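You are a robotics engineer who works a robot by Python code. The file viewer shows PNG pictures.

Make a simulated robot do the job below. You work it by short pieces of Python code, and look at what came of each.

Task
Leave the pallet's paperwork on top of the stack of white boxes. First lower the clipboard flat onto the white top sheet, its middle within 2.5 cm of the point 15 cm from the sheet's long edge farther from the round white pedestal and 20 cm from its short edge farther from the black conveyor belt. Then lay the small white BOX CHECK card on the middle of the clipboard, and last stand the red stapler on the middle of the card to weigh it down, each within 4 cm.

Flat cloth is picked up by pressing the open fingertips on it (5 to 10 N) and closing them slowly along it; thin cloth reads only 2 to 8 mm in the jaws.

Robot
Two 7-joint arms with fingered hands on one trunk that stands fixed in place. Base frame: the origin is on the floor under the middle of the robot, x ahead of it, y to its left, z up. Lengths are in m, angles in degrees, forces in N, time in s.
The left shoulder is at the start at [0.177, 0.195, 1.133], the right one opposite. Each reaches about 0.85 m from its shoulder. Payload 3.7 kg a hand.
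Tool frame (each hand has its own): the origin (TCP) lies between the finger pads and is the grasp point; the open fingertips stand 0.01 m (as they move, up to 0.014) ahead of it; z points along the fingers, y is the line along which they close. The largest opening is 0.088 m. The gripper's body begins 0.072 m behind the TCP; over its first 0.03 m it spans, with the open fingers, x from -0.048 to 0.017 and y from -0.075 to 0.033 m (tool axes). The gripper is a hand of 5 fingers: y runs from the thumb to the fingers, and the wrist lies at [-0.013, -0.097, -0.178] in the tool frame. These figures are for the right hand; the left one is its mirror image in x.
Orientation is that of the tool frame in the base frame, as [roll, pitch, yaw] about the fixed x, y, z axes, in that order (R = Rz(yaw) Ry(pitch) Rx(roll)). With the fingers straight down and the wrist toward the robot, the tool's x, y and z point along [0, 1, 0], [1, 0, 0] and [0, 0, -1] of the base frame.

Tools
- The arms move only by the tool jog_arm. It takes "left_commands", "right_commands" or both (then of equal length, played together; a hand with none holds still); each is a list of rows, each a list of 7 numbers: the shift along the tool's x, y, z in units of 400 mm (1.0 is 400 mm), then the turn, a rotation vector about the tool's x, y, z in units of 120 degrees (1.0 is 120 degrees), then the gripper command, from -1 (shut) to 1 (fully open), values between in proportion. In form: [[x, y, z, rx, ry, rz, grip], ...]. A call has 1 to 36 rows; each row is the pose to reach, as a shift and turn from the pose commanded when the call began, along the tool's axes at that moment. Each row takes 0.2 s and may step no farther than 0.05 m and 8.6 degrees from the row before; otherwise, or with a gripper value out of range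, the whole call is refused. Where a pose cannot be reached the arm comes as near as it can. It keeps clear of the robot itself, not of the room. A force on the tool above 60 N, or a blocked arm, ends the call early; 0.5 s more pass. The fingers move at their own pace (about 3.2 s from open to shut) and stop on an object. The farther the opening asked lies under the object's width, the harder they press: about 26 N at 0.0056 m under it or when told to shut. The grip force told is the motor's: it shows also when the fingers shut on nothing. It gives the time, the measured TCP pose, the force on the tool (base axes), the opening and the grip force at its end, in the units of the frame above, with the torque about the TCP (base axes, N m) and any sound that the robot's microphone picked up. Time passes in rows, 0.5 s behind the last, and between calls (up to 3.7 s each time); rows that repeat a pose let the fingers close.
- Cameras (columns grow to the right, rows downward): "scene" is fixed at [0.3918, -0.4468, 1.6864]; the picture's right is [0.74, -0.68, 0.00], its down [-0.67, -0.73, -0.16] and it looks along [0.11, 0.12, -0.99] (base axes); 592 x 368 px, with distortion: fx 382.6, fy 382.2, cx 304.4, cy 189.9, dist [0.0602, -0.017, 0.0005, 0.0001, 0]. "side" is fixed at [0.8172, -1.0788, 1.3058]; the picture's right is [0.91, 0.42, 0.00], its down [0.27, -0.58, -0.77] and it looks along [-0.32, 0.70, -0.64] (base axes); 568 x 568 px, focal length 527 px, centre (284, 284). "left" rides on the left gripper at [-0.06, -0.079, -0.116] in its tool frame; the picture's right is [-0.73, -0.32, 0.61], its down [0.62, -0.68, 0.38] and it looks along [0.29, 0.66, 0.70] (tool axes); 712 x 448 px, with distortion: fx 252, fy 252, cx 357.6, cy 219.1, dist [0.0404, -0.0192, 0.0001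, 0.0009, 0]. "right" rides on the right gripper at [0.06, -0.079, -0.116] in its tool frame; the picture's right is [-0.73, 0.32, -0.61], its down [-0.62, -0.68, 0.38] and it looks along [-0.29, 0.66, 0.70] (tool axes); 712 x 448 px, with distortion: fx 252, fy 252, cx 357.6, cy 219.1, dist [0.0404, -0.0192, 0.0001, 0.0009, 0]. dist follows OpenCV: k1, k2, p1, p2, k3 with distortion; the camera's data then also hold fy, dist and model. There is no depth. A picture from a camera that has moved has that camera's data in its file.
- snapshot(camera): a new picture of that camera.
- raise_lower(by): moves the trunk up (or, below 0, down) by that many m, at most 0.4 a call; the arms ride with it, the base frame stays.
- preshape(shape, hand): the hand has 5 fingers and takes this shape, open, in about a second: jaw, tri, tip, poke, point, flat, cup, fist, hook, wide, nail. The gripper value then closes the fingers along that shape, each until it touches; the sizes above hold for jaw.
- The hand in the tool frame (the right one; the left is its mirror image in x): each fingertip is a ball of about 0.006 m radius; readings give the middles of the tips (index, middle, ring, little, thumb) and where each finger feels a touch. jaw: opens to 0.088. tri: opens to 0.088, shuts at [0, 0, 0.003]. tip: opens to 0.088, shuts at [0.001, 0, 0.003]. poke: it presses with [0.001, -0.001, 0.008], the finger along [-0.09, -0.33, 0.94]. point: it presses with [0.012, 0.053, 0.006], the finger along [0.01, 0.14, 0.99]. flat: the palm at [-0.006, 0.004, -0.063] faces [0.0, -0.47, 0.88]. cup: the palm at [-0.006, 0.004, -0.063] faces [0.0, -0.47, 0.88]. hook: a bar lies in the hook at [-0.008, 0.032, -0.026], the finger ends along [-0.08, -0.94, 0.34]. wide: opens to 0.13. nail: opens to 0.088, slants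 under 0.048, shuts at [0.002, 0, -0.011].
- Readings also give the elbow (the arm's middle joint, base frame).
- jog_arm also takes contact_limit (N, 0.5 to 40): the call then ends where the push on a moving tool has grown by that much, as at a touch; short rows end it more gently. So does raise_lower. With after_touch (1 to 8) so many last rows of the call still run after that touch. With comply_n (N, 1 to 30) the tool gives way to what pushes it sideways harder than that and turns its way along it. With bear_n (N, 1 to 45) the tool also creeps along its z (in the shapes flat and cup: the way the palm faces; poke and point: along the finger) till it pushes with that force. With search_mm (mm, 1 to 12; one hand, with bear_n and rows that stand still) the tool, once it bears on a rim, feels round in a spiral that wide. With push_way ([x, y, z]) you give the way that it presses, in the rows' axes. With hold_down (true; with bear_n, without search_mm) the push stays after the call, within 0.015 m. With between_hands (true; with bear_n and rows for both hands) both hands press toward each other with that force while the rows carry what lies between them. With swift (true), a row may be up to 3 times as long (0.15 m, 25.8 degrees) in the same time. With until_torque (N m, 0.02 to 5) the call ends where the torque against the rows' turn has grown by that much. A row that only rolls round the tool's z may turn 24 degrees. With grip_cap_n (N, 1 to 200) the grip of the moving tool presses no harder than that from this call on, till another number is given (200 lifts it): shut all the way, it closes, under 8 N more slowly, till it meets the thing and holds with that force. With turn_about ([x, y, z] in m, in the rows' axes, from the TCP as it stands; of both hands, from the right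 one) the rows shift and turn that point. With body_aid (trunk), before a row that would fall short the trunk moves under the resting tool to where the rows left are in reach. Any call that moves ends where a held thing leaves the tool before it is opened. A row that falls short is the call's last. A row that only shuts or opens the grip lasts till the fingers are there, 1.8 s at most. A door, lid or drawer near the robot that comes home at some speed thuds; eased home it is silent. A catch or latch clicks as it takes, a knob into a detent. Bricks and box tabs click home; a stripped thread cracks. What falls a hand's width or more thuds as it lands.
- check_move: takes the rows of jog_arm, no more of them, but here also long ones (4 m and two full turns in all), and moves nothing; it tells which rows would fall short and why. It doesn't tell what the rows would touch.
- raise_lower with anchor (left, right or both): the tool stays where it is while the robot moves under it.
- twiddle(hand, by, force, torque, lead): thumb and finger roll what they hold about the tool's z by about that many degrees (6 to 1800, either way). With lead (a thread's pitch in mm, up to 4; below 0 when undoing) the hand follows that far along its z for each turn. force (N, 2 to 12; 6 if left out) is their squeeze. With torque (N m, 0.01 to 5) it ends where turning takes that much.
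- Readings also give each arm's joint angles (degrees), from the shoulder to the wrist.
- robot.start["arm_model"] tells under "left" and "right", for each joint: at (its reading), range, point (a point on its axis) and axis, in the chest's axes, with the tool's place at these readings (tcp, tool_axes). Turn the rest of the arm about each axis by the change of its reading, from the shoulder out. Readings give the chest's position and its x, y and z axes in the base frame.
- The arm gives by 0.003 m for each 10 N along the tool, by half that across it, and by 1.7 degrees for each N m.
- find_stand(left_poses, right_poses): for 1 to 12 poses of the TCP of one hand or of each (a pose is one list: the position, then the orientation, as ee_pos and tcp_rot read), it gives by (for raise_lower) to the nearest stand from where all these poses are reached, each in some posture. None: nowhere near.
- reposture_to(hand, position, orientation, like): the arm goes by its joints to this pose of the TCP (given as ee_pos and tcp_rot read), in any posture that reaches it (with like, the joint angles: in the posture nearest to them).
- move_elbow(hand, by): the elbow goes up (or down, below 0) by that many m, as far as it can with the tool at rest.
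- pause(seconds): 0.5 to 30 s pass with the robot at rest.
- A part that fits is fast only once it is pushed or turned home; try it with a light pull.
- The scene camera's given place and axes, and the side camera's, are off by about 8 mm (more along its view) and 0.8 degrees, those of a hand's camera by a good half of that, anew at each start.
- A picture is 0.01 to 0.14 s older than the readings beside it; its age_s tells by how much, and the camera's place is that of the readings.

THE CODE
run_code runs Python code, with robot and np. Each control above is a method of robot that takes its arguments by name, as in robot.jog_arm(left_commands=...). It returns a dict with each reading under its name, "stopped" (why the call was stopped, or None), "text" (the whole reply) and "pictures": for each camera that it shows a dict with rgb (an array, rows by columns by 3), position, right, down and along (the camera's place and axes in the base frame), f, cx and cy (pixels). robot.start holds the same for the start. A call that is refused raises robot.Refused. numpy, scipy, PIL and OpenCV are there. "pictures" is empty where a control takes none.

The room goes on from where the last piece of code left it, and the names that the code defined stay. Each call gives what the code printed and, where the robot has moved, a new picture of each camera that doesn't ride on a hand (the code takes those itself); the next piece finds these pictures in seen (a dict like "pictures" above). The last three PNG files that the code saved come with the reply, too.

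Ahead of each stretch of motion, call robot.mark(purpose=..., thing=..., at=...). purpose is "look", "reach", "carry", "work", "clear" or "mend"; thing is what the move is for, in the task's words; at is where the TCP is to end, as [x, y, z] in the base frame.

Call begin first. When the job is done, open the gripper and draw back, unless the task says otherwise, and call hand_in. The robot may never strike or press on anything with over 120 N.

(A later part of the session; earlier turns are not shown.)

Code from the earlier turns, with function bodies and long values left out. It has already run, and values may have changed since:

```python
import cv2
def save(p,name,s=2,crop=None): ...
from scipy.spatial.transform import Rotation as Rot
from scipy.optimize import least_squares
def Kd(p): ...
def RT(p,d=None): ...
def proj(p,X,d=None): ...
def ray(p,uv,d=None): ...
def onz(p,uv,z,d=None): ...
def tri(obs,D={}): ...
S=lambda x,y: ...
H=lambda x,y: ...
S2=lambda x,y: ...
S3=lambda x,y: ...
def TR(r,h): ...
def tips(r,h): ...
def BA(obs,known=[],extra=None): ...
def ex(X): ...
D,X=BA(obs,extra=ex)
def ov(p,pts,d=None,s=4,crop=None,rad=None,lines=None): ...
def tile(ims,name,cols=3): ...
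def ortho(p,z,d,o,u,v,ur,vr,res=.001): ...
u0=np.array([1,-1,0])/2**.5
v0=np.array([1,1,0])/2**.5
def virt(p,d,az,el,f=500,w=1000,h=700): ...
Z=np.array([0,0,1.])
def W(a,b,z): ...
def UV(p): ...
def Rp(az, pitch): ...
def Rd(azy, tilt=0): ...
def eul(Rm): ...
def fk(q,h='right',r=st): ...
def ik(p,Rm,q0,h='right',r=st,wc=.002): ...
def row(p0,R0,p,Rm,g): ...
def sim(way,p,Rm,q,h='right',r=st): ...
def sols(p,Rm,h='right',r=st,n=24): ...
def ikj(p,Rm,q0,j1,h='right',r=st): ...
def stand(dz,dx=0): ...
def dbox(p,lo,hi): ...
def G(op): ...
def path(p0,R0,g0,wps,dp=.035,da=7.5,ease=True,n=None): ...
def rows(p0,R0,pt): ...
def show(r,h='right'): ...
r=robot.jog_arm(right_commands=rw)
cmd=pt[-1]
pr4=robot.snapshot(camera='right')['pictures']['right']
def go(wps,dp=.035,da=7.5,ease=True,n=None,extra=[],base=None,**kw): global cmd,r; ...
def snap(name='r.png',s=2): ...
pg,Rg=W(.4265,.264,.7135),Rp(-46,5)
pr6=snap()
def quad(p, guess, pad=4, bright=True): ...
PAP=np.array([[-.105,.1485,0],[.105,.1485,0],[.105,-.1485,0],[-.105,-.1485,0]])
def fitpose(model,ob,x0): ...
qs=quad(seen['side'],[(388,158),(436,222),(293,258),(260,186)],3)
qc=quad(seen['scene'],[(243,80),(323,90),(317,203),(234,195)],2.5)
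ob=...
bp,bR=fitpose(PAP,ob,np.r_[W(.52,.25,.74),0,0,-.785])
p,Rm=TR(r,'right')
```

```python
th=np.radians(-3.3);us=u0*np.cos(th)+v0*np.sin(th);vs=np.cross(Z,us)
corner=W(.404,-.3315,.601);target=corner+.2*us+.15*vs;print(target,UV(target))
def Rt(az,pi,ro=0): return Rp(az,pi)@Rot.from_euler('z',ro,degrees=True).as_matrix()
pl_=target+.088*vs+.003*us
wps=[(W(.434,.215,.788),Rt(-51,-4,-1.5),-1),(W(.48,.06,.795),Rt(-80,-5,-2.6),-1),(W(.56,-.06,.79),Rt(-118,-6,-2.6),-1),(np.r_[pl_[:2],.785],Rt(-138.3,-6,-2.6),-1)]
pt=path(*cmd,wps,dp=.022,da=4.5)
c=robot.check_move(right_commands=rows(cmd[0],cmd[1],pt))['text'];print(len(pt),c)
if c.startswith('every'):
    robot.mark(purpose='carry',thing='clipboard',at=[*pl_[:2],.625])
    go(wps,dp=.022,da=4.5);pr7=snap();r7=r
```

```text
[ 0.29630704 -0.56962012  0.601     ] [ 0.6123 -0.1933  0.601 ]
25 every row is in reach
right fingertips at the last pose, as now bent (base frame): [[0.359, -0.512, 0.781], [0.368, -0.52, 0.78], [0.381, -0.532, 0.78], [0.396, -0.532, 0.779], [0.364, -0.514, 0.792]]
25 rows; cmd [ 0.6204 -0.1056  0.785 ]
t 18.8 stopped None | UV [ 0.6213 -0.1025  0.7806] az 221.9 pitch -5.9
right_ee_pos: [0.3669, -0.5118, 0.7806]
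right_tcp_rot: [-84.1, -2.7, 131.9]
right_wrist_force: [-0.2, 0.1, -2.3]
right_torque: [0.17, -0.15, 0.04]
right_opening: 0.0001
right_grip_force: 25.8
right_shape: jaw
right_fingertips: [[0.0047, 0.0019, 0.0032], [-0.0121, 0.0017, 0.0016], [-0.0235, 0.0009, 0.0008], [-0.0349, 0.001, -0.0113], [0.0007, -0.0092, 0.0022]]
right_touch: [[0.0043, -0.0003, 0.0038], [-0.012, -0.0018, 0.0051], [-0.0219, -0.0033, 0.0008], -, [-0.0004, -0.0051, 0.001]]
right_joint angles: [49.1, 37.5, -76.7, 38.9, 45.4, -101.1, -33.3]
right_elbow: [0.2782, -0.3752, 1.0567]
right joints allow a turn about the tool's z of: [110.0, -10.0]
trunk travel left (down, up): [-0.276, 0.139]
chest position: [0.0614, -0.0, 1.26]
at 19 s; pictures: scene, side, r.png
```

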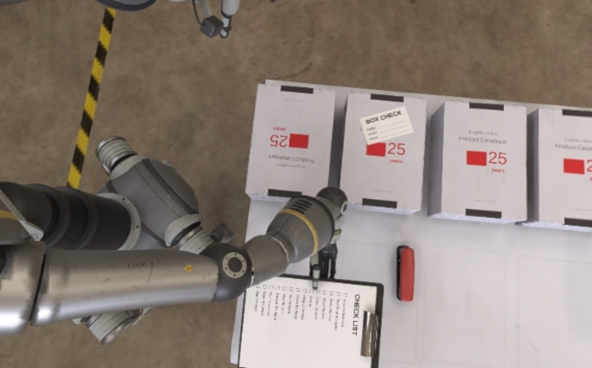

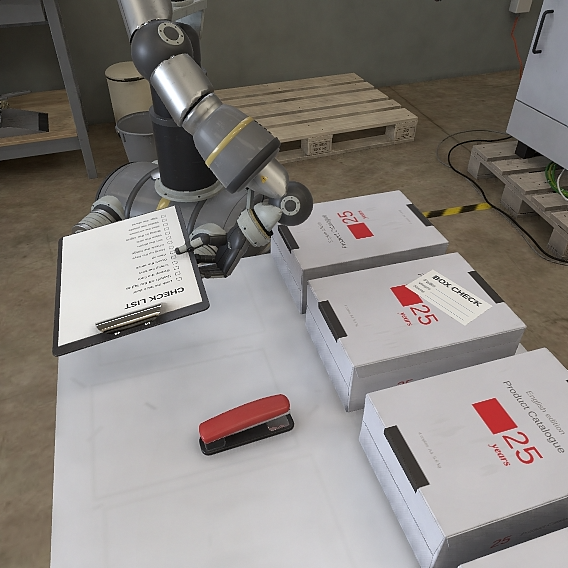

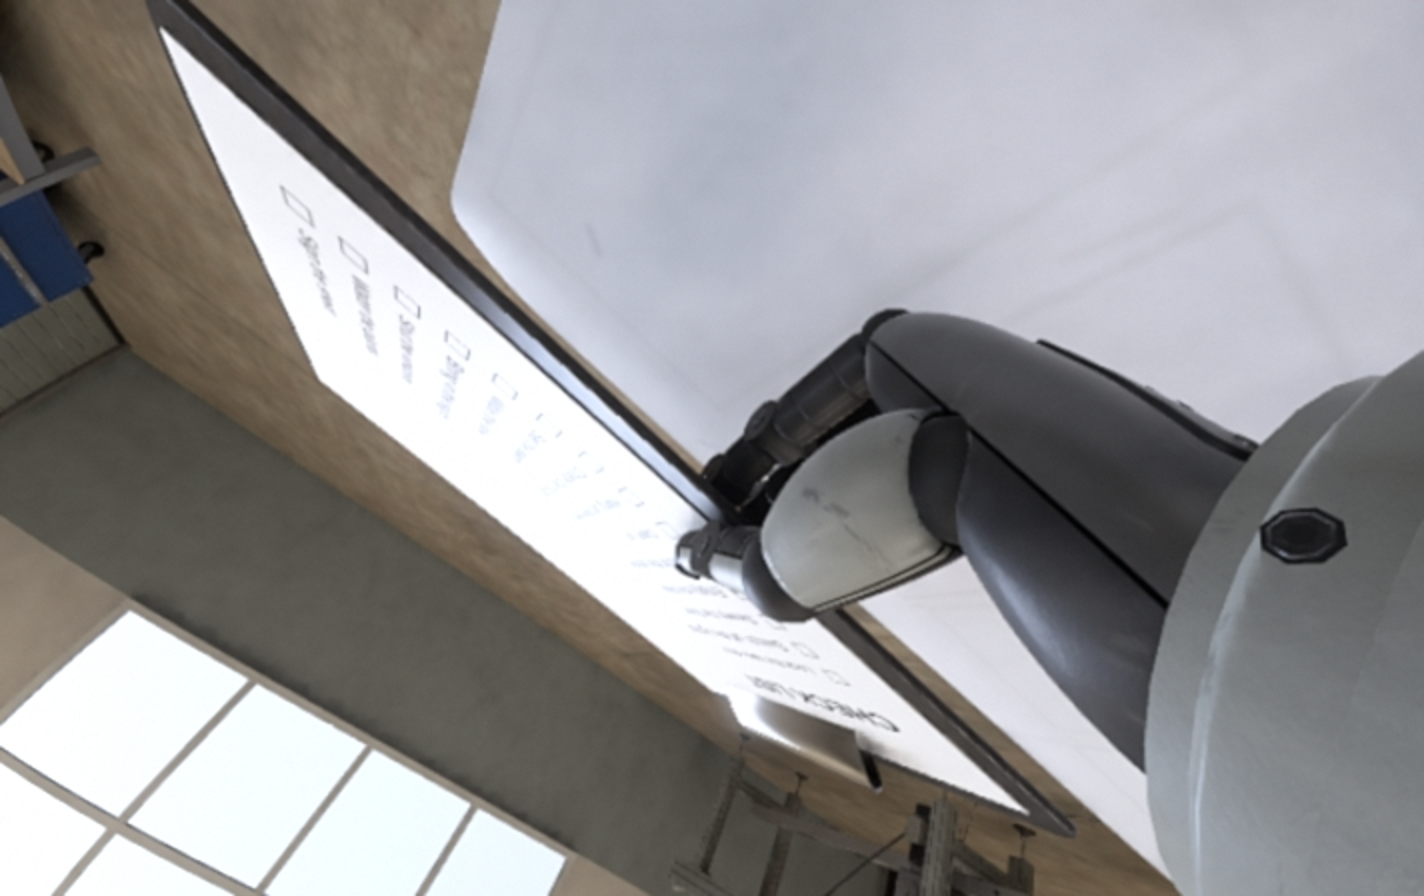

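```python
robot.mark(purpose='carry',thing='clipboard',at=[*pl_[:2],.625])
r=robot.raise_lower(by=-0.075);show(r);cmd=(*TR(r,'right'),-1)
pr8=snap();r8=r
sd=robot.snapshot(camera='side')['pictures']['side'];save(sd,'sd2.png',4,(30,170,350,440))
```

```text
t 20.2 stopped None | UV [ 0.6204 -0.1051  0.7089] az 221.8 pitch -5.6
right_ee_pos: [0.3644, -0.513, 0.7089]
right_tcp_rot: [-84.4, -2.6, 131.8]
right_wrist_force: [-0.3, -0.3, -2.2]
right_torque: [0.15, -0.12, -0.02]
right_opening: 0.0001
right_grip_force: 26.0
right_shape: jaw
right_fingertips: [[0.0052, 0.0035, 0.0028], [-0.0121, 0.0017, 0.0016], [-0.0235, 0.0009, 0.0008], [-0.0349, 0.001, -0.0113], [0.0007, -0.0092, 0.0022]]
right_touch: [[0.0049, -0.0007, 0.0035], [-0.0136, -0.0008, 0.0053], [-0.0225, -0.0025, 0.0004], -, [-0.0003, -0.0055, 0.0008]]
right_joint angles: [41.6, 44.9, -50.3, 60.3, 29.6, -110.6, -31.9]
right_elbow: [0.2595, -0.4153, 0.9589]
trunk travel left (down, up): [-0.201, 0.214]
chest position: [0.1171, -0.0008, 1.1873]
at 20 s; pictures: scene, side, r.png, sd2.png
```

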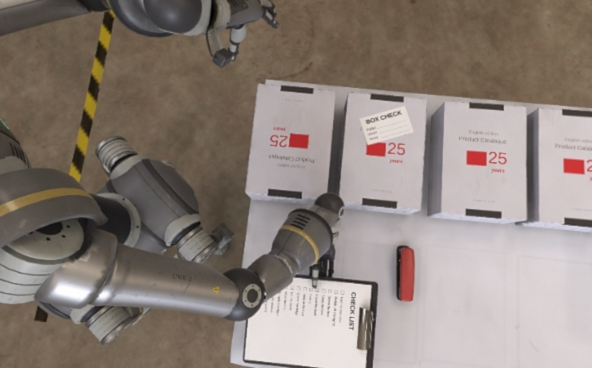

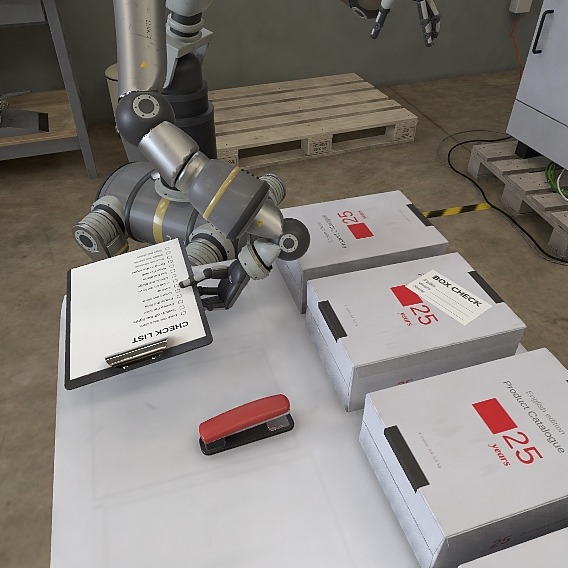

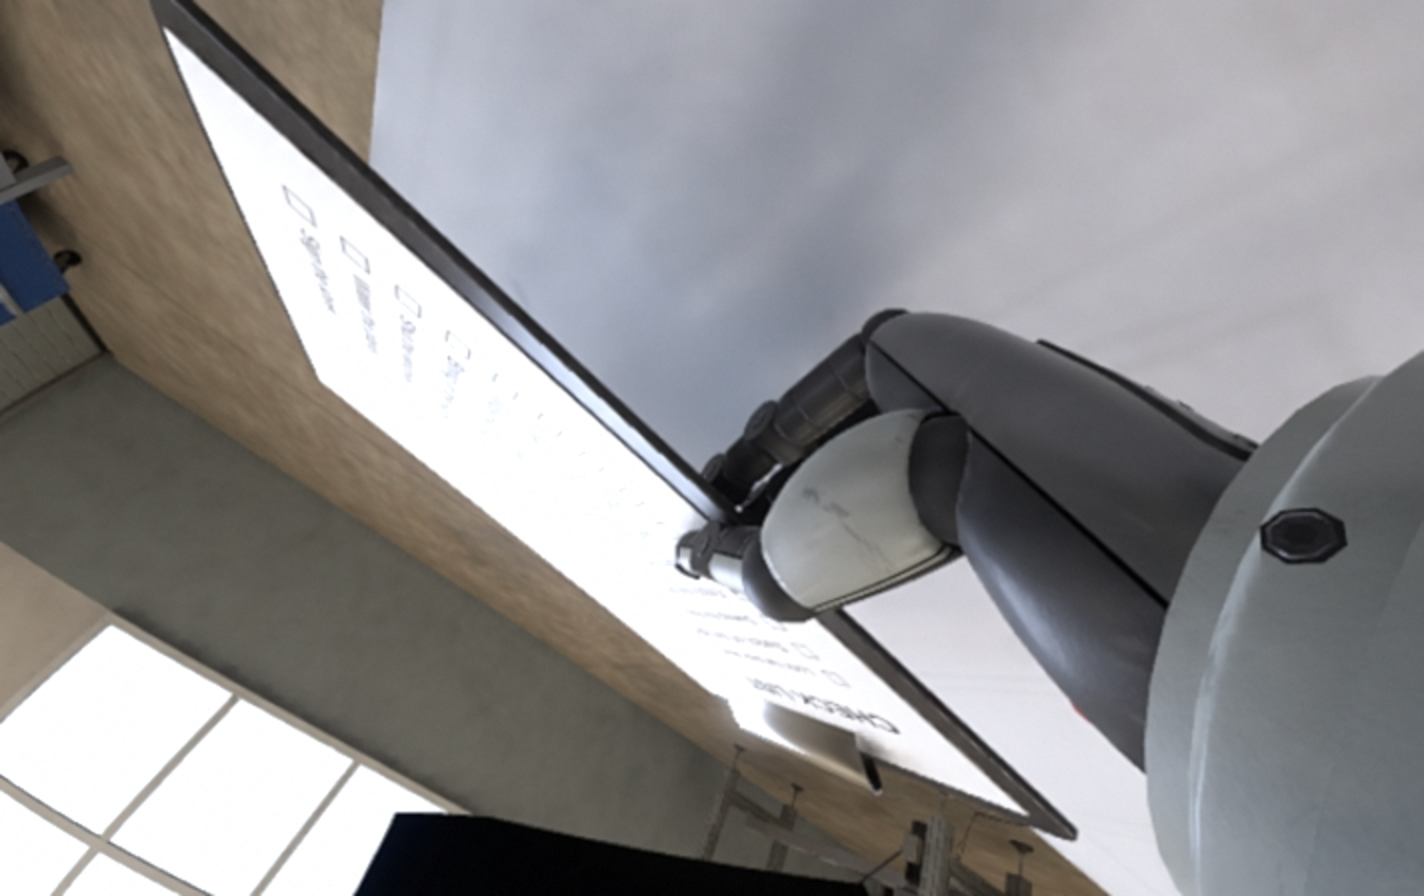

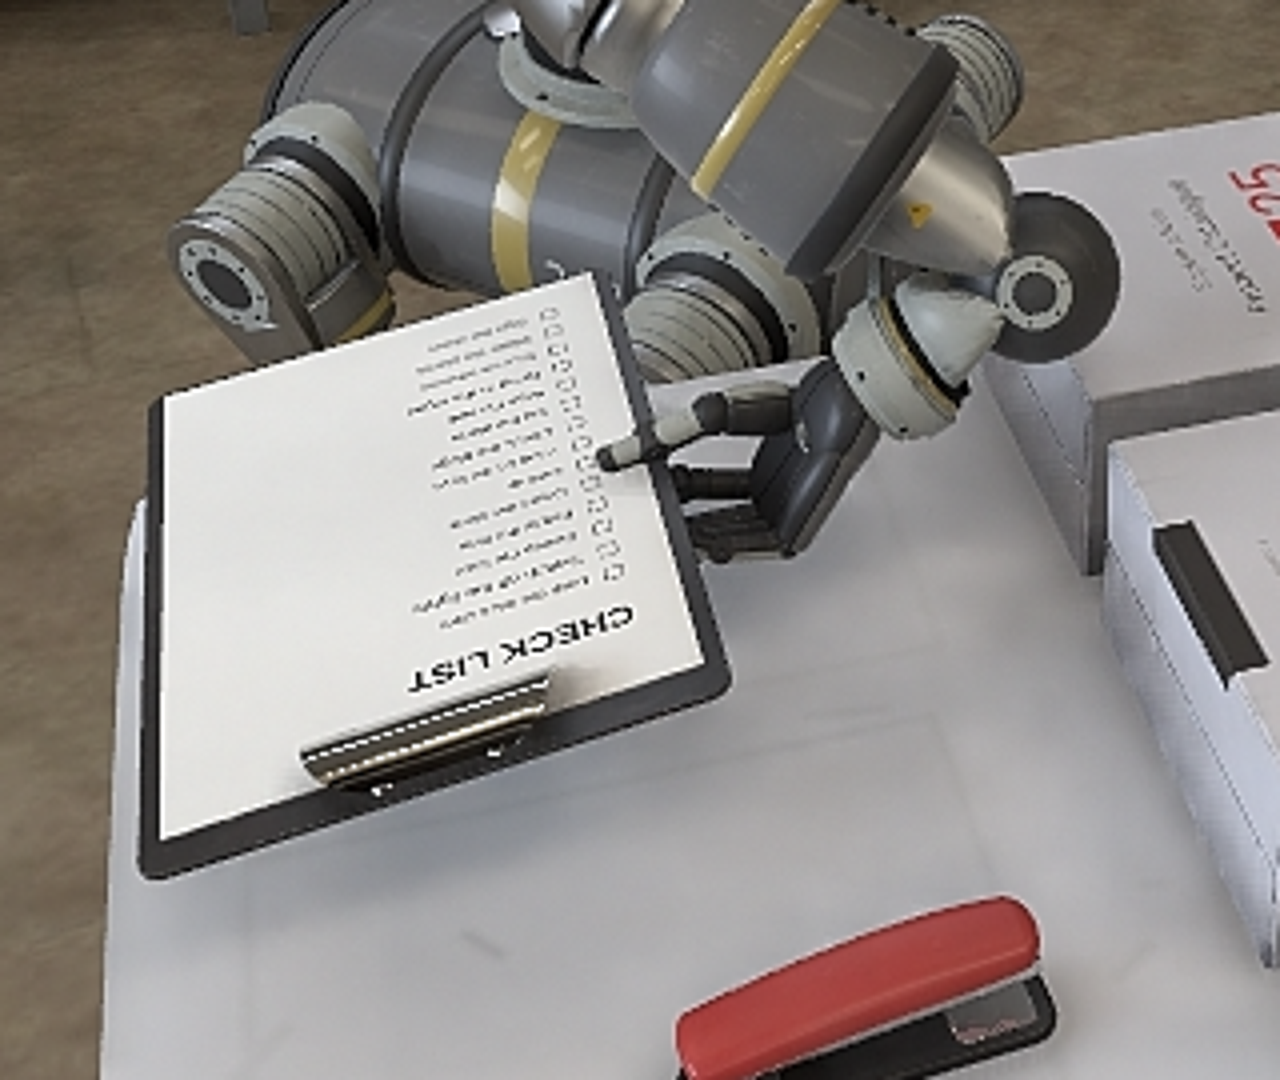

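```python
f4=lambda x,y:(30+x/4,170+y/4)
qs=quad(sd,[f4(703,661),f4(160,838),f4(163,398),f4(592,273)],2.5)
ob=[(sd,D['side'],i,qs[i]) for i in range(4)]+[(pr8,D['right'],0,H(1030,815)),(pr8,D['right'],3,H(164,29)),(pr8,D['right'],2,H(320,377))]
bp,bR=fitpose(PAP,ob,np.r_[W(.61,-.19,.69),0,0,-2.4])
print([UV(bp+bR@a) for a in PAP],'centre',UV(bp+bR@[0,.005,0]),eul(bR));p,Rm=TR(r,'right');bt=Rm.T@(bp+bR@[0,.005,0]-p);print('in tool',bt,'\n',(Rm.T@bR).round(3))
n=(Rm.T@bR)[:,2];ro=np.degrees(np.arctan2(-n[0],-n[1]));print(ro)
pl_=target+(np.hypot(bt[1],bt[2])*np.cos(np.radians(9))-.003)*vs+bt[0]*us;print(UV(pl_))
robot.mark(purpose='carry',thing='clipboard',at=[*pl_[:2],.637])
go([(np.r_[pl_[:2],.672],Rt(-138.3,1,ro),-1),(np.r_[pl_[:2],.652],Rt(-138.3,7,ro/2),-1),(np.r_[pl_[:2],.637],Rt(-138.3,15,0),-1)],dp=.01,da=2.2)
pr9=snap();r9=r
sd=robot.snapshot(camera='side')['pictures']['side'];save(sd,'sd2.png',4,(30,170,350,440))
```

```text
rms 1.23
[array([ 0.7604, -0.0975,  0.7209]), array([ 0.7535, -0.3055,  0.6931]), array([ 0.4571, -0.2938,  0.6791]), array([ 0.464 , -0.0857,  0.7069])] centre [ 0.6137 -0.1958  0.7003] [   2.72892968    7.59671024 -136.90562707]
in tool [0.00120898 0.01754627 0.08967672] 
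 [[-0.028 -0.996  0.089]
 [ 0.227 -0.094 -0.969]
 [ 0.973 -0.007  0.229]]
-5.274160987609347
[ 0.6185 -0.1062  0.601 ]
13 rows; cmd [ 0.6185 -0.1062  0.637 ]
t 23.3 stopped None | UV [ 0.6189 -0.1078  0.6367] az 221.6 pitch 14.7
right_ee_pos: [0.3614, -0.5138, 0.6367]
right_tcp_rot: [-104.7, -0.3, 131.6]
right_wrist_force: [0.5, 0.2, 0.0]
right_torque: [0.05, 0.15, 0.03]
right_opening: 0.0001
right_grip_force: 26.0
right_shape: jaw
right_fingertips: [[0.0051, 0.0016, 0.0033], [-0.0084, 0.0011, 0.0018], [-0.0229, 0.0012, 0.0014], [-0.0339, 0.0021, -0.0097], [-0.0013, -0.0091, 0.0019]]
right_touch: [[0.0054, -0.0007, 0.0031], [-0.009, -0.0008, 0.0018], [-0.0237, -0.0018, 0.0004], [-0.0351, -0.001, -0.0105], [-0.0014, -0.005, 0.0019]]
right_joint angles: [33.9, 46.5, -42.6, 62.1, 35.2, -90.0, -30.4]
right_elbow: [0.2309, -0.4241, 0.9528]
right joints allow a turn about the tool's z of: [120.0, -40.0]
trunk travel left (down, up): [-0.201, 0.214]
chest position: [0.1185, -0.0, 1.1855]
at 23 s; pictures: scene, side, r.png, sd2.png
```

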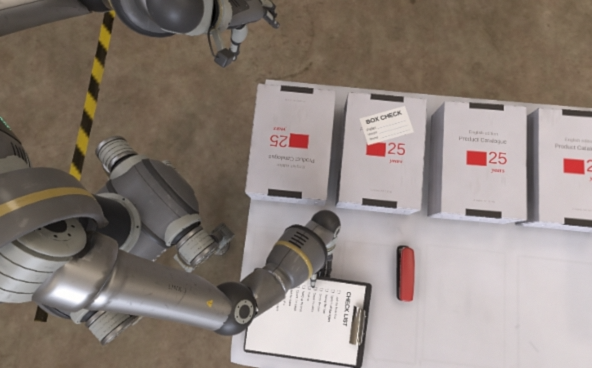

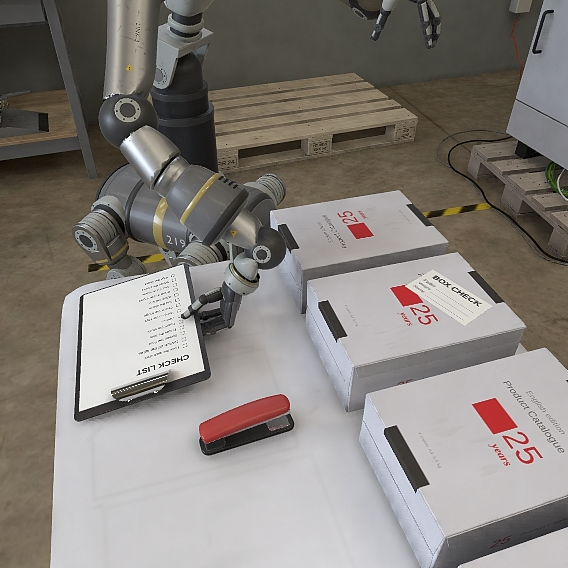

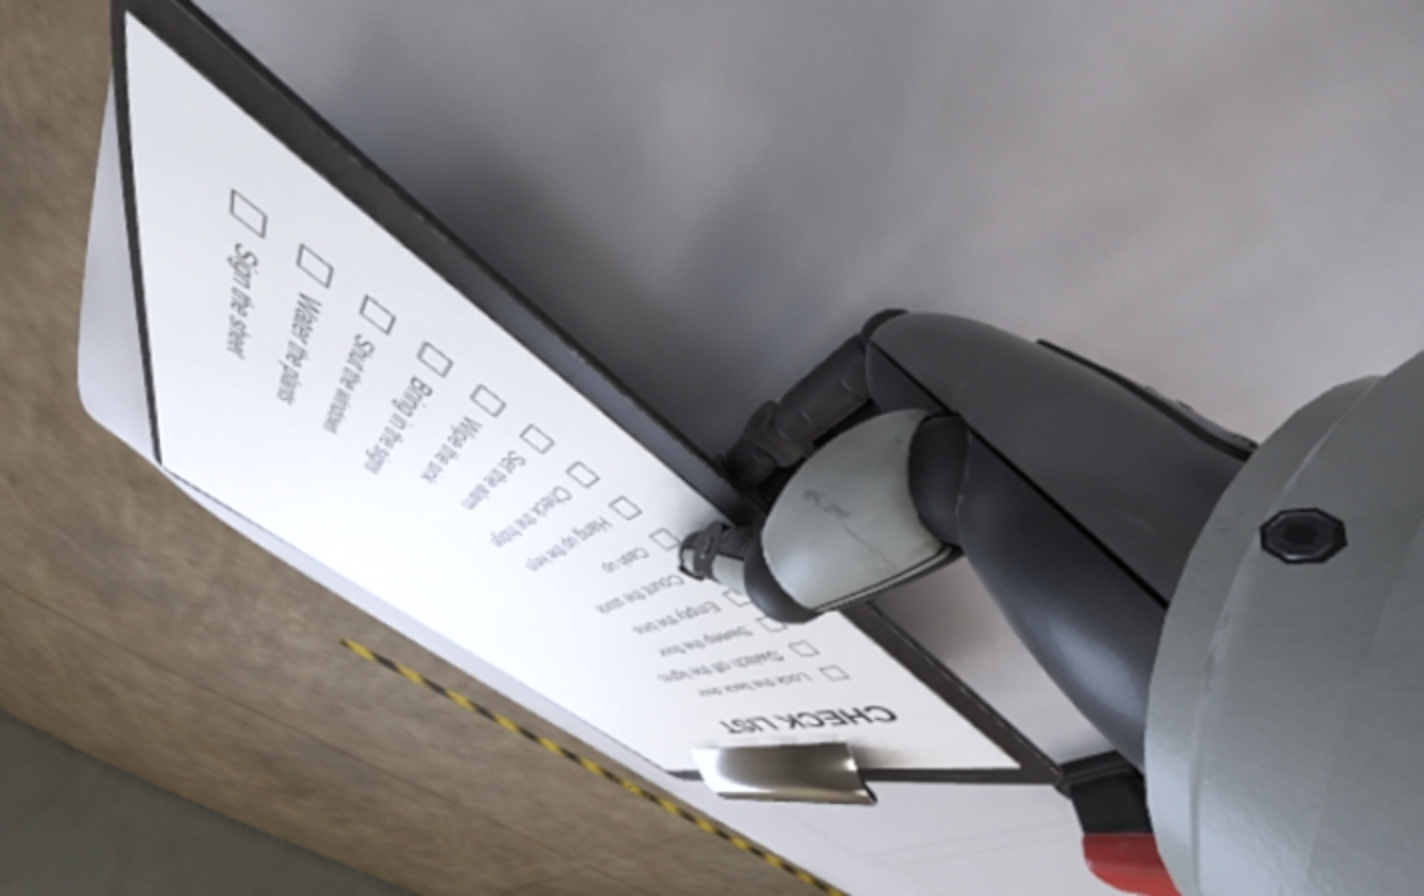

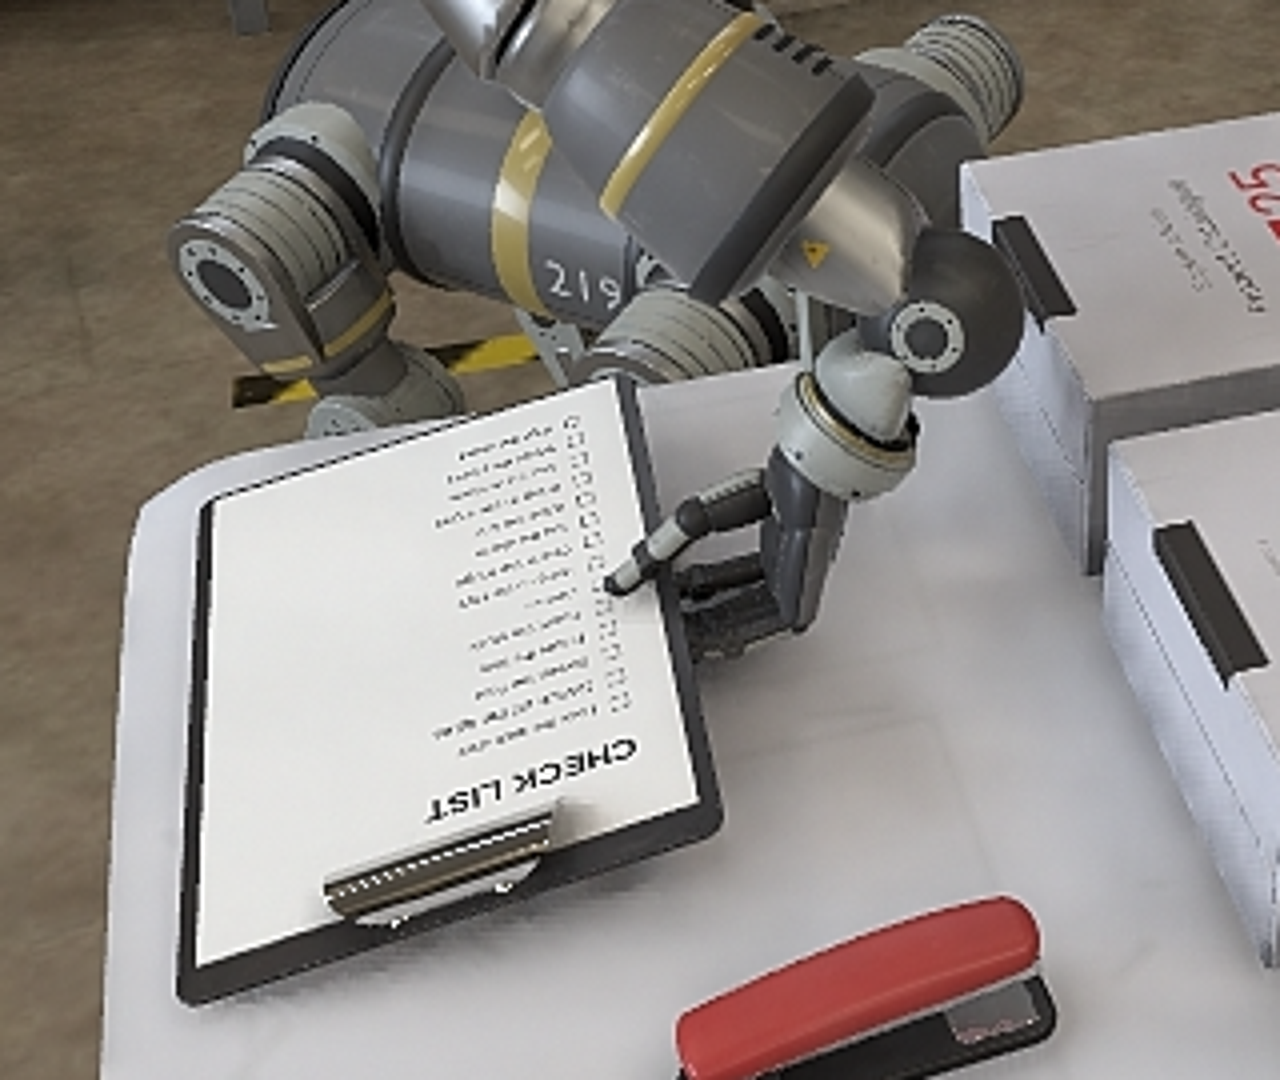

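```python
def Fp(F,Rm,op): return (F-Rm@np.array([0,.006+op/2,.003]),Rm,G(op))
F0=cmd[0]+cmd[1]@np.array([0,.002,.003]);print(UV(F0))
Fz=lambda dv,z:np.r_[(F0+dv*vs)[:2],z]
wps=[Fp(Fz(0,.625),Rp(-138.3,25),.022),Fp(Fz(.004,.6125),Rp(-138.3,44),.055)]
robot.mark(purpose='carry',thing='clipboard',at=wps[-1][0].tolist())
go(wps,n=14)
pr10=snap()
sd=robot.snapshot(camera='side')['pictures']['side'];save(sd,'sd2.png',4,(30,170,350,440))
```

```text
[ 0.6184 -0.1086  0.6343]
14 rows; cmd [ 0.6174 -0.1257  0.6387]
t 26.6 stopped None | UV [ 0.6179 -0.126   0.6368] az 221.4 pitch 43.6
right_ee_pos: [0.3478, -0.526, 0.6368]
right_tcp_rot: [-133.6, -0.3, 131.4]
right_wrist_force: [0.7, 0.7, -0.5]
right_torque: [-0.03, 0.04, 0.03]
right_opening: 0.0549
right_grip_force: 0.0
right_shape: jaw
right_fingertips: [[0.0055, 0.0358, 0.0033], [-0.0084, 0.0338, 0.0034], [-0.0232, 0.034, -0.0004], [-0.0358, 0.0373, -0.0112], [-0.0014, -0.0354, 0.002]]
right_touch: [[0.0065, 0.0329, -0.0135], -, -, [-0.0357, 0.0329, -0.0126], -]
right_joint angles: [13.0, 61.5, -27.1, 78.9, 57.0, -64.4, -35.4]
right_elbow: [0.1548, -0.481, 1.0079]
right joints allow a turn about the tool's z of: [190.0, -80.0]
trunk travel left (down, up): [-0.201, 0.214]
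chest position: [0.1185, 0.0001, 1.1855]
at 27 s; pictures: scene, side, r.png, sd2.png
```

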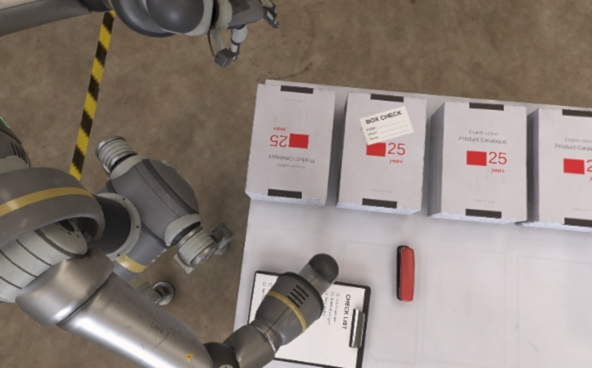

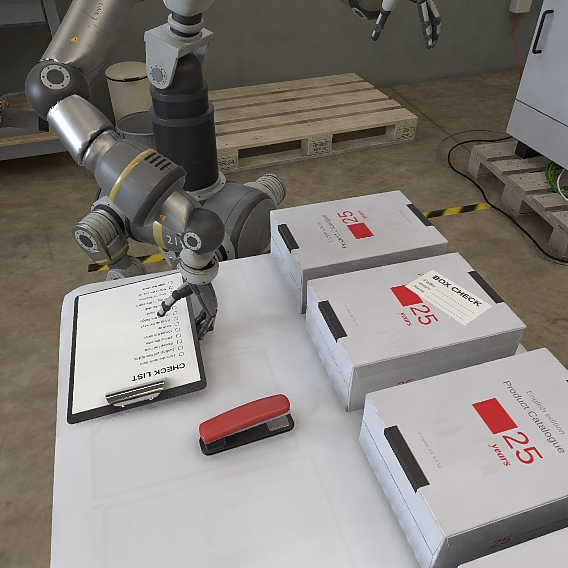

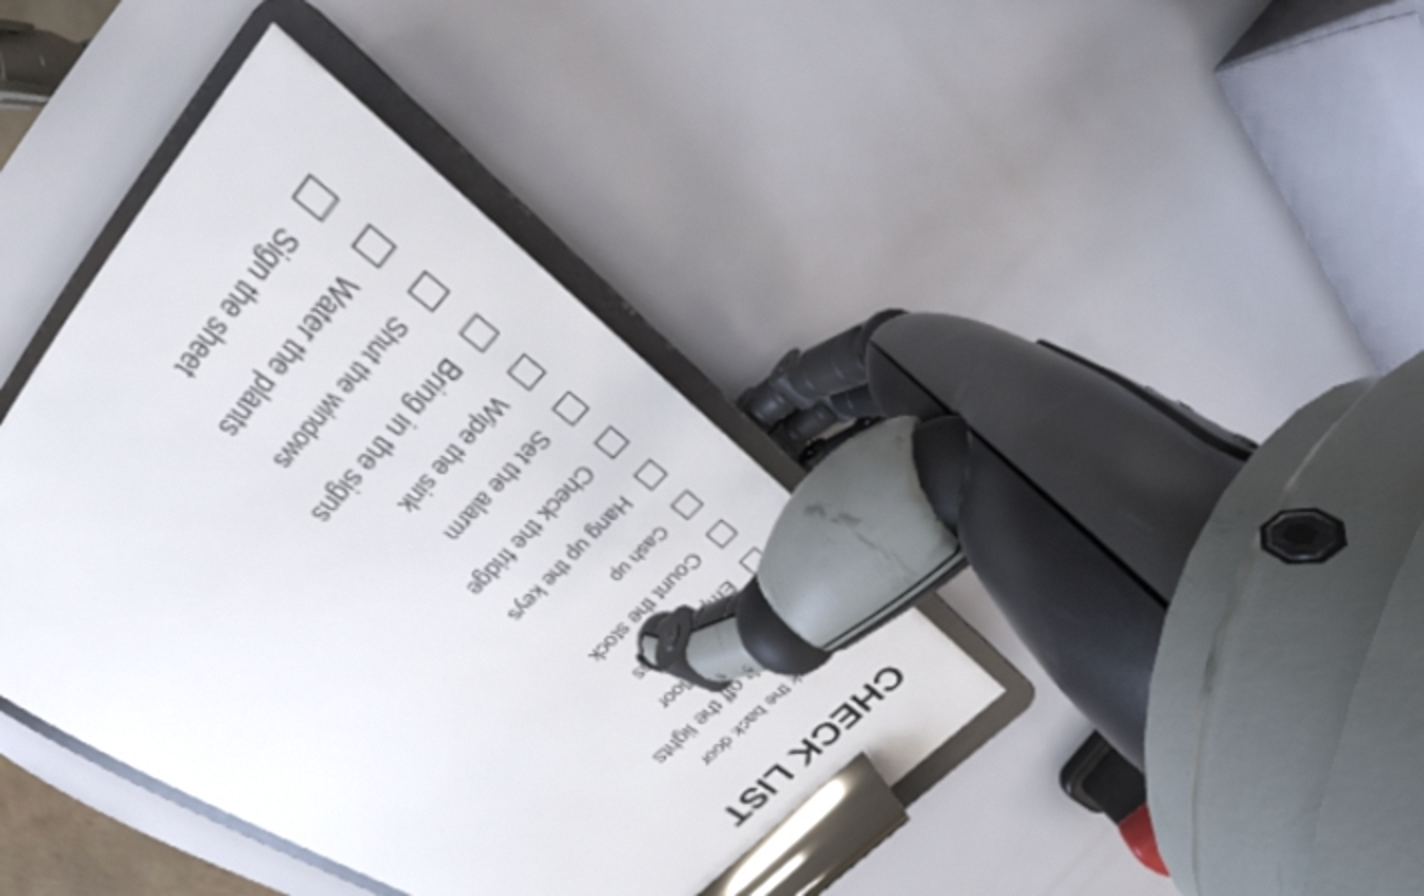

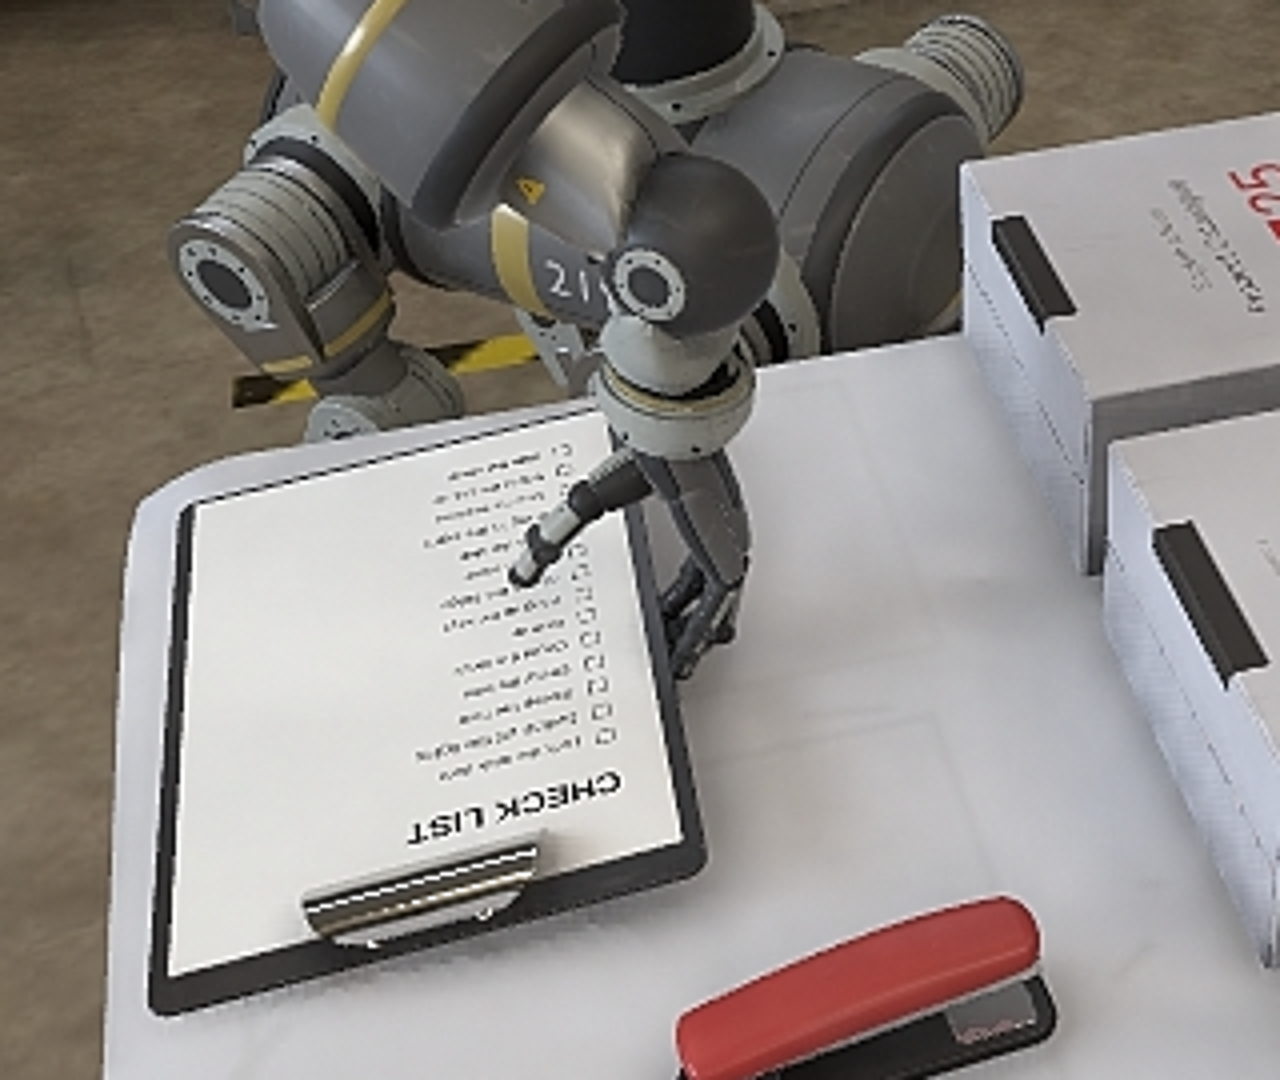

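```python
ob=[(sd,D['side'],0,f4(680,842)),(sd,D['side'],1,f4(167,977)),(sd,D['side'],2,f4(194,507)),(pr10,D['right'],0,H(1006,691)),(pr10,D['right'],3,H(273,23))]
bp,bR=fitpose(PAP,ob,np.r_[W(.61,-.19,.62),0,0,-2.4])
print([UV(bp+bR@a) for a in PAP],eul(bR));c=bp+bR@[0,.005,0];print('off target',(c-target)@us,(c-target)@vs)
print([UV(t) for t in tips(r,'right')])
```

```text
rms 0.38
[array([ 0.7598, -0.1162,  0.6244]), array([ 0.7406, -0.3245,  0.6057]), array([ 0.4449, -0.2972,  0.6049]), array([ 0.464 , -0.0889,  0.6236])] [   0.16503541    5.09721521 -140.25997048]
off target -0.004201728887551912 -0.014185961354568524
[array([ 0.6136, -0.1034,  0.6086]), array([ 0.6274, -0.1057,  0.6099]), array([ 0.6424, -0.1038,  0.6123]), array([ 0.6556, -0.0945,  0.6173]), array([ 0.6178, -0.1519,  0.661 ])]
at 27 s; pictures: none, as the robot has not moved
```

```python
robot.mark(purpose='carry',thing='clipboard',at=(cmd[0]+.018*vs+.004*us).tolist())
go([(cmd[0]+.018*vs+.004*us,cmd[1],cmd[2])],n=5)
pr11=snap()
sd=robot.snapshot(camera='side')['pictures']['side'];save(sd,'sd2.png',4,(30,170,350,440))
```

```text
5 rows; cmd [ 0.6224 -0.1079  0.6387]
t 28.2 stopped None | UV [ 0.6237 -0.1079  0.6376] az 221.5 pitch 43.6
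right_ee_pos: [0.3647, -0.5173, 0.6376]
right_tcp_rot: [-133.6, -0.3, 131.5]
right_wrist_force: [0.5, -0.9, 0.3]
right_torque: [0.01, 0.01, 0.01]
right_opening: 0.054
right_grip_force: 0.0
right_shape: jaw
right_fingertips: [[0.0049, 0.0335, 0.0021], [-0.0084, 0.0338, 0.0034], [-0.0232, 0.034, -0.0004], [-0.0349, 0.0344, -0.0105], [-0.0014, -0.0354, 0.002]]
right_joint angles: [16.5, 59.5, -28.0, 77.6, 55.7, -66.8, -35.5]
right_elbow: [0.1617, -0.473, 0.9992]
right joints allow a turn about the tool's z of: [180.0, -70.0]
trunk travel left (down, up): [-0.201, 0.214]
chest position: [0.1183, 0.0001, 1.1856]
at 28 s; pictures: scene, side, r.png, sd2.png
```

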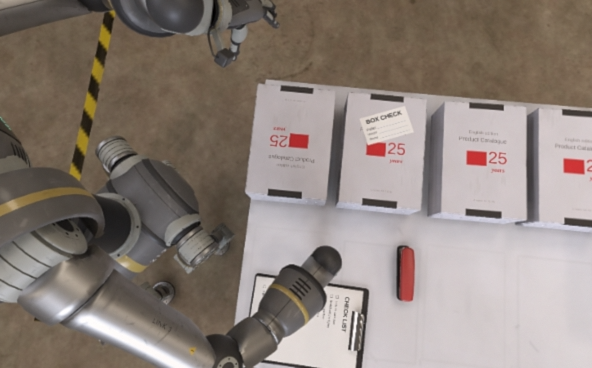

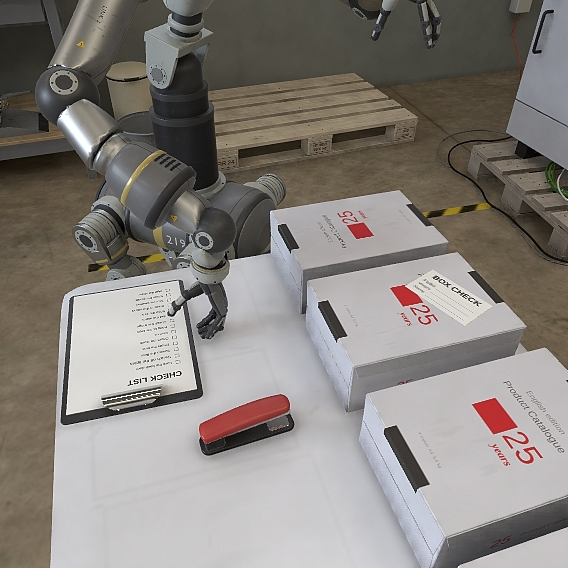

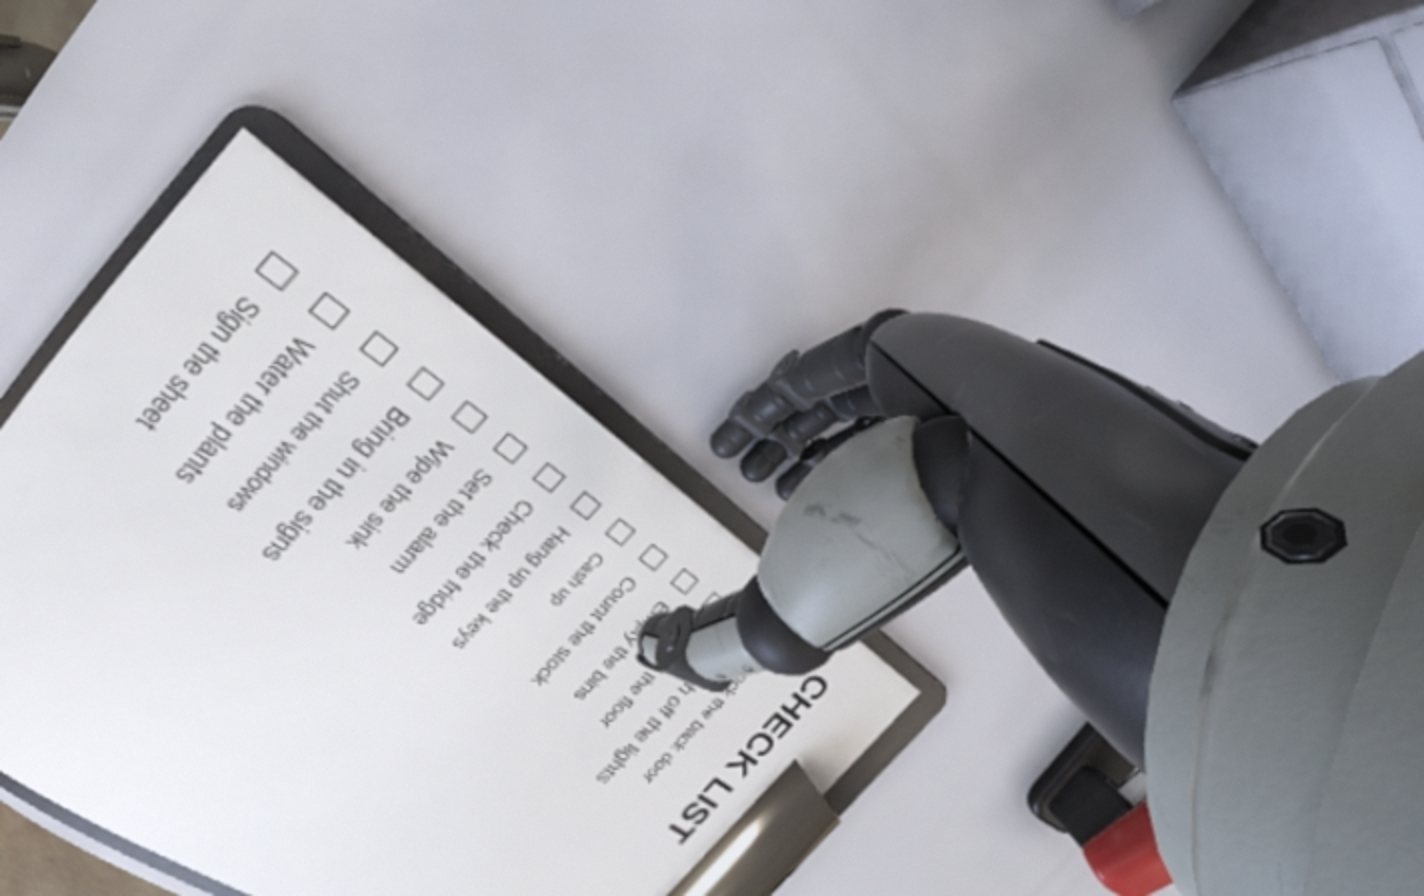

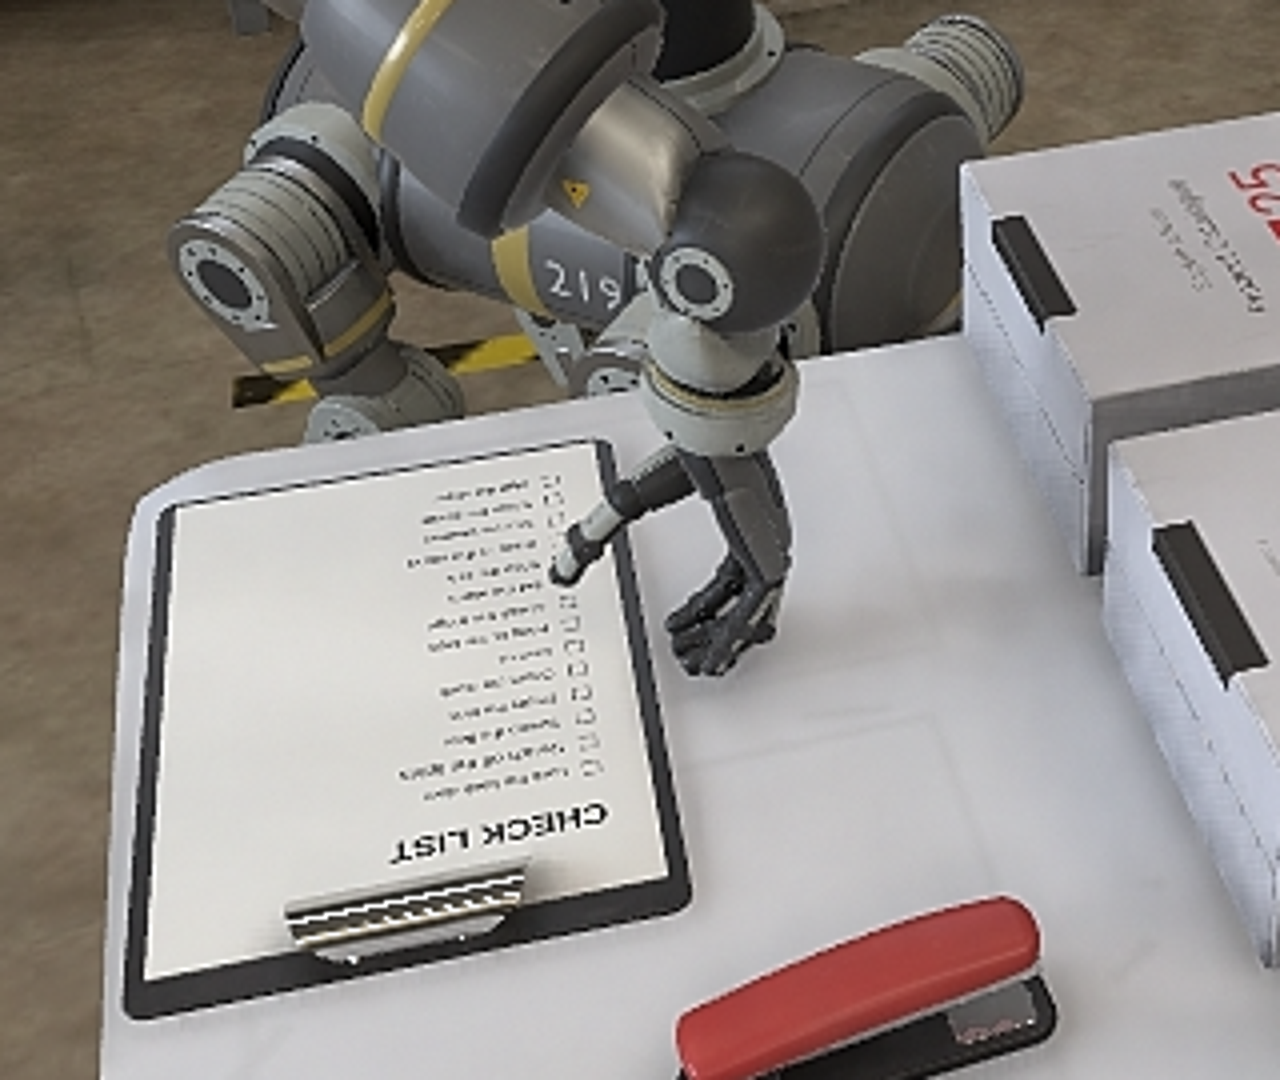

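```python
ob=[(sd,D['side'],0,f4(667,875)),(sd,D['side'],1,f4(144,981)),(sd,D['side'],2,f4(174,510)),(sd,D['side'],3,f4(591,443)),(pr11,D['right'],0,H(921,691)),(pr11,D['right'],3,H(242,127))]
bp,bR=fitpose(PAP,ob,np.r_[W(.61,-.19,.62),0,0,-2.4])
print([UV(bp+bR@a) for a in PAP],eul(bR));c=bp+bR@[0,.005,0];print('off target',(c-target)@us,(c-target)@vs,UV(c))
print([UV(t) for t in tips(r,'right')])
```

```text
rms 0.71
[array([ 0.7578, -0.1228,  0.6036]), array([ 0.7393, -0.332 ,  0.6052]), array([ 0.4434, -0.3059,  0.6048]), array([ 0.4619, -0.0967,  0.6032])] [   0.07568737   -0.43213521 -140.055006  ]
off target -0.0054702614007615235 -0.021885280855887562 [ 0.6056 -0.2148  0.6042]
[array([ 0.62  , -0.0861,  0.6119]), array([ 0.6332, -0.0876,  0.6107]), array([ 0.6481, -0.0856,  0.6131]), array([ 0.6603, -0.0788,  0.6197]), array([ 0.6236, -0.1338,  0.6618])]
at 28 s; pictures: none, as the robot has not moved
```

```python
pp=np.r_[(c+.05*vs)[:2],.617];dlt=np.r_[(target-c)[:2],0]
robot.mark(purpose='mend',thing='clipboard',at=(pp+dlt).tolist())
Rv=Rp(-138.3,91)
go([(np.r_[(pp+.015*vs)[:2],.636],Rp(-138.3,76),G(.055)),(pp,Rv,G(.055))])
b=cmd
pt=[b]*3+path(*b,[(b[0]+dlt,b[1],b[2])],n=6)
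r=robot.jog_arm(right_commands=rows(b[0],b[1],pt),bear_n=8);show(r);cmd=(*TR(r,'right'),b[2])
pr12=snap()
sd=robot.snapshot(camera='side')['pictures']['side'];save(sd,'sd2.png',4,(30,170,350,440))
```

```text
9 rows; cmd [ 0.6085 -0.1649  0.617 ]
t 30.2 stopped None | UV [ 0.6088 -0.1646  0.615 ] az 221.5 pitch 90.8
right_ee_pos: [0.3141, -0.5469, 0.615]
right_tcp_rot: [179.2, -0.1, 131.5]
right_wrist_force: [-0.9, 1.0, 0.6]
right_torque: [0.03, 0.0, -0.01]
right_opening: 0.054
right_grip_force: 0.0
right_shape: jaw
right_fingertips: [[0.0049, 0.0335, 0.0021], [-0.0084, 0.0338, 0.0034], [-0.0232, 0.034, -0.0004], [-0.0349, 0.0344, -0.0105], [-0.0014, -0.0354, 0.002]]
right_joint angles: [-9.4, 51.6, 6.6, 57.9, 116.8, -54.8, -106.9]
right_elbow: [0.0724, -0.4598, 0.9836]
right joints allow a turn about the tool's z of: [80.0, -100.0]
trunk travel left (down, up): [-0.201, 0.214]
chest position: [0.1184, -0.0, 1.1855]
t 31.6 stopped stopped in row 5 (right hand): the force on the tool passed its limit at 84 N (the readings are from after the stop); the commanded pose is now the measured one | UV [ 0.6107 -0.1642  0.6133] az 221.5 pitch 90.3
right_ee_pos: [0.3157, -0.5479, 0.6133]
right_tcp_rot: [179.7, -0.2, 131.5]
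right_wrist_force: [0.0, -0.3, 0.4]
right_torque: [-0.01, 0.04, 0.03]
right_opening: 0.0539
right_grip_force: 0.1
right_shape: jaw
right_fingertips: [[0.0049, 0.0335, 0.0021], [-0.0084, 0.0338, 0.0034], [-0.0233, 0.0332, 0.0001], [-0.0354, 0.035, -0.0098], [-0.0004, -0.0334, 0.0026]]
right_joint angles: [-8.6, 51.7, 6.1, 57.6, 116.2, -54.8, -106.5]
right_elbow: [0.0769, -0.4584, 0.9844]
right joints allow a turn about the tool's z of: [80.0, -90.0]
trunk travel left (down, up): [-0.202, 0.214]
chest position: [0.1185, 0.0001, 1.1854]
stops so far: 1, the hardest at 84 N
stopped in row 5 (right hand): the force on the tool passed its limit at 84 N (the readings are from after the stop); the commanded pose is now the measured one
at 32 s; hardest force stop 84 N; pictures: scene, side, r.png, sd2.png
```

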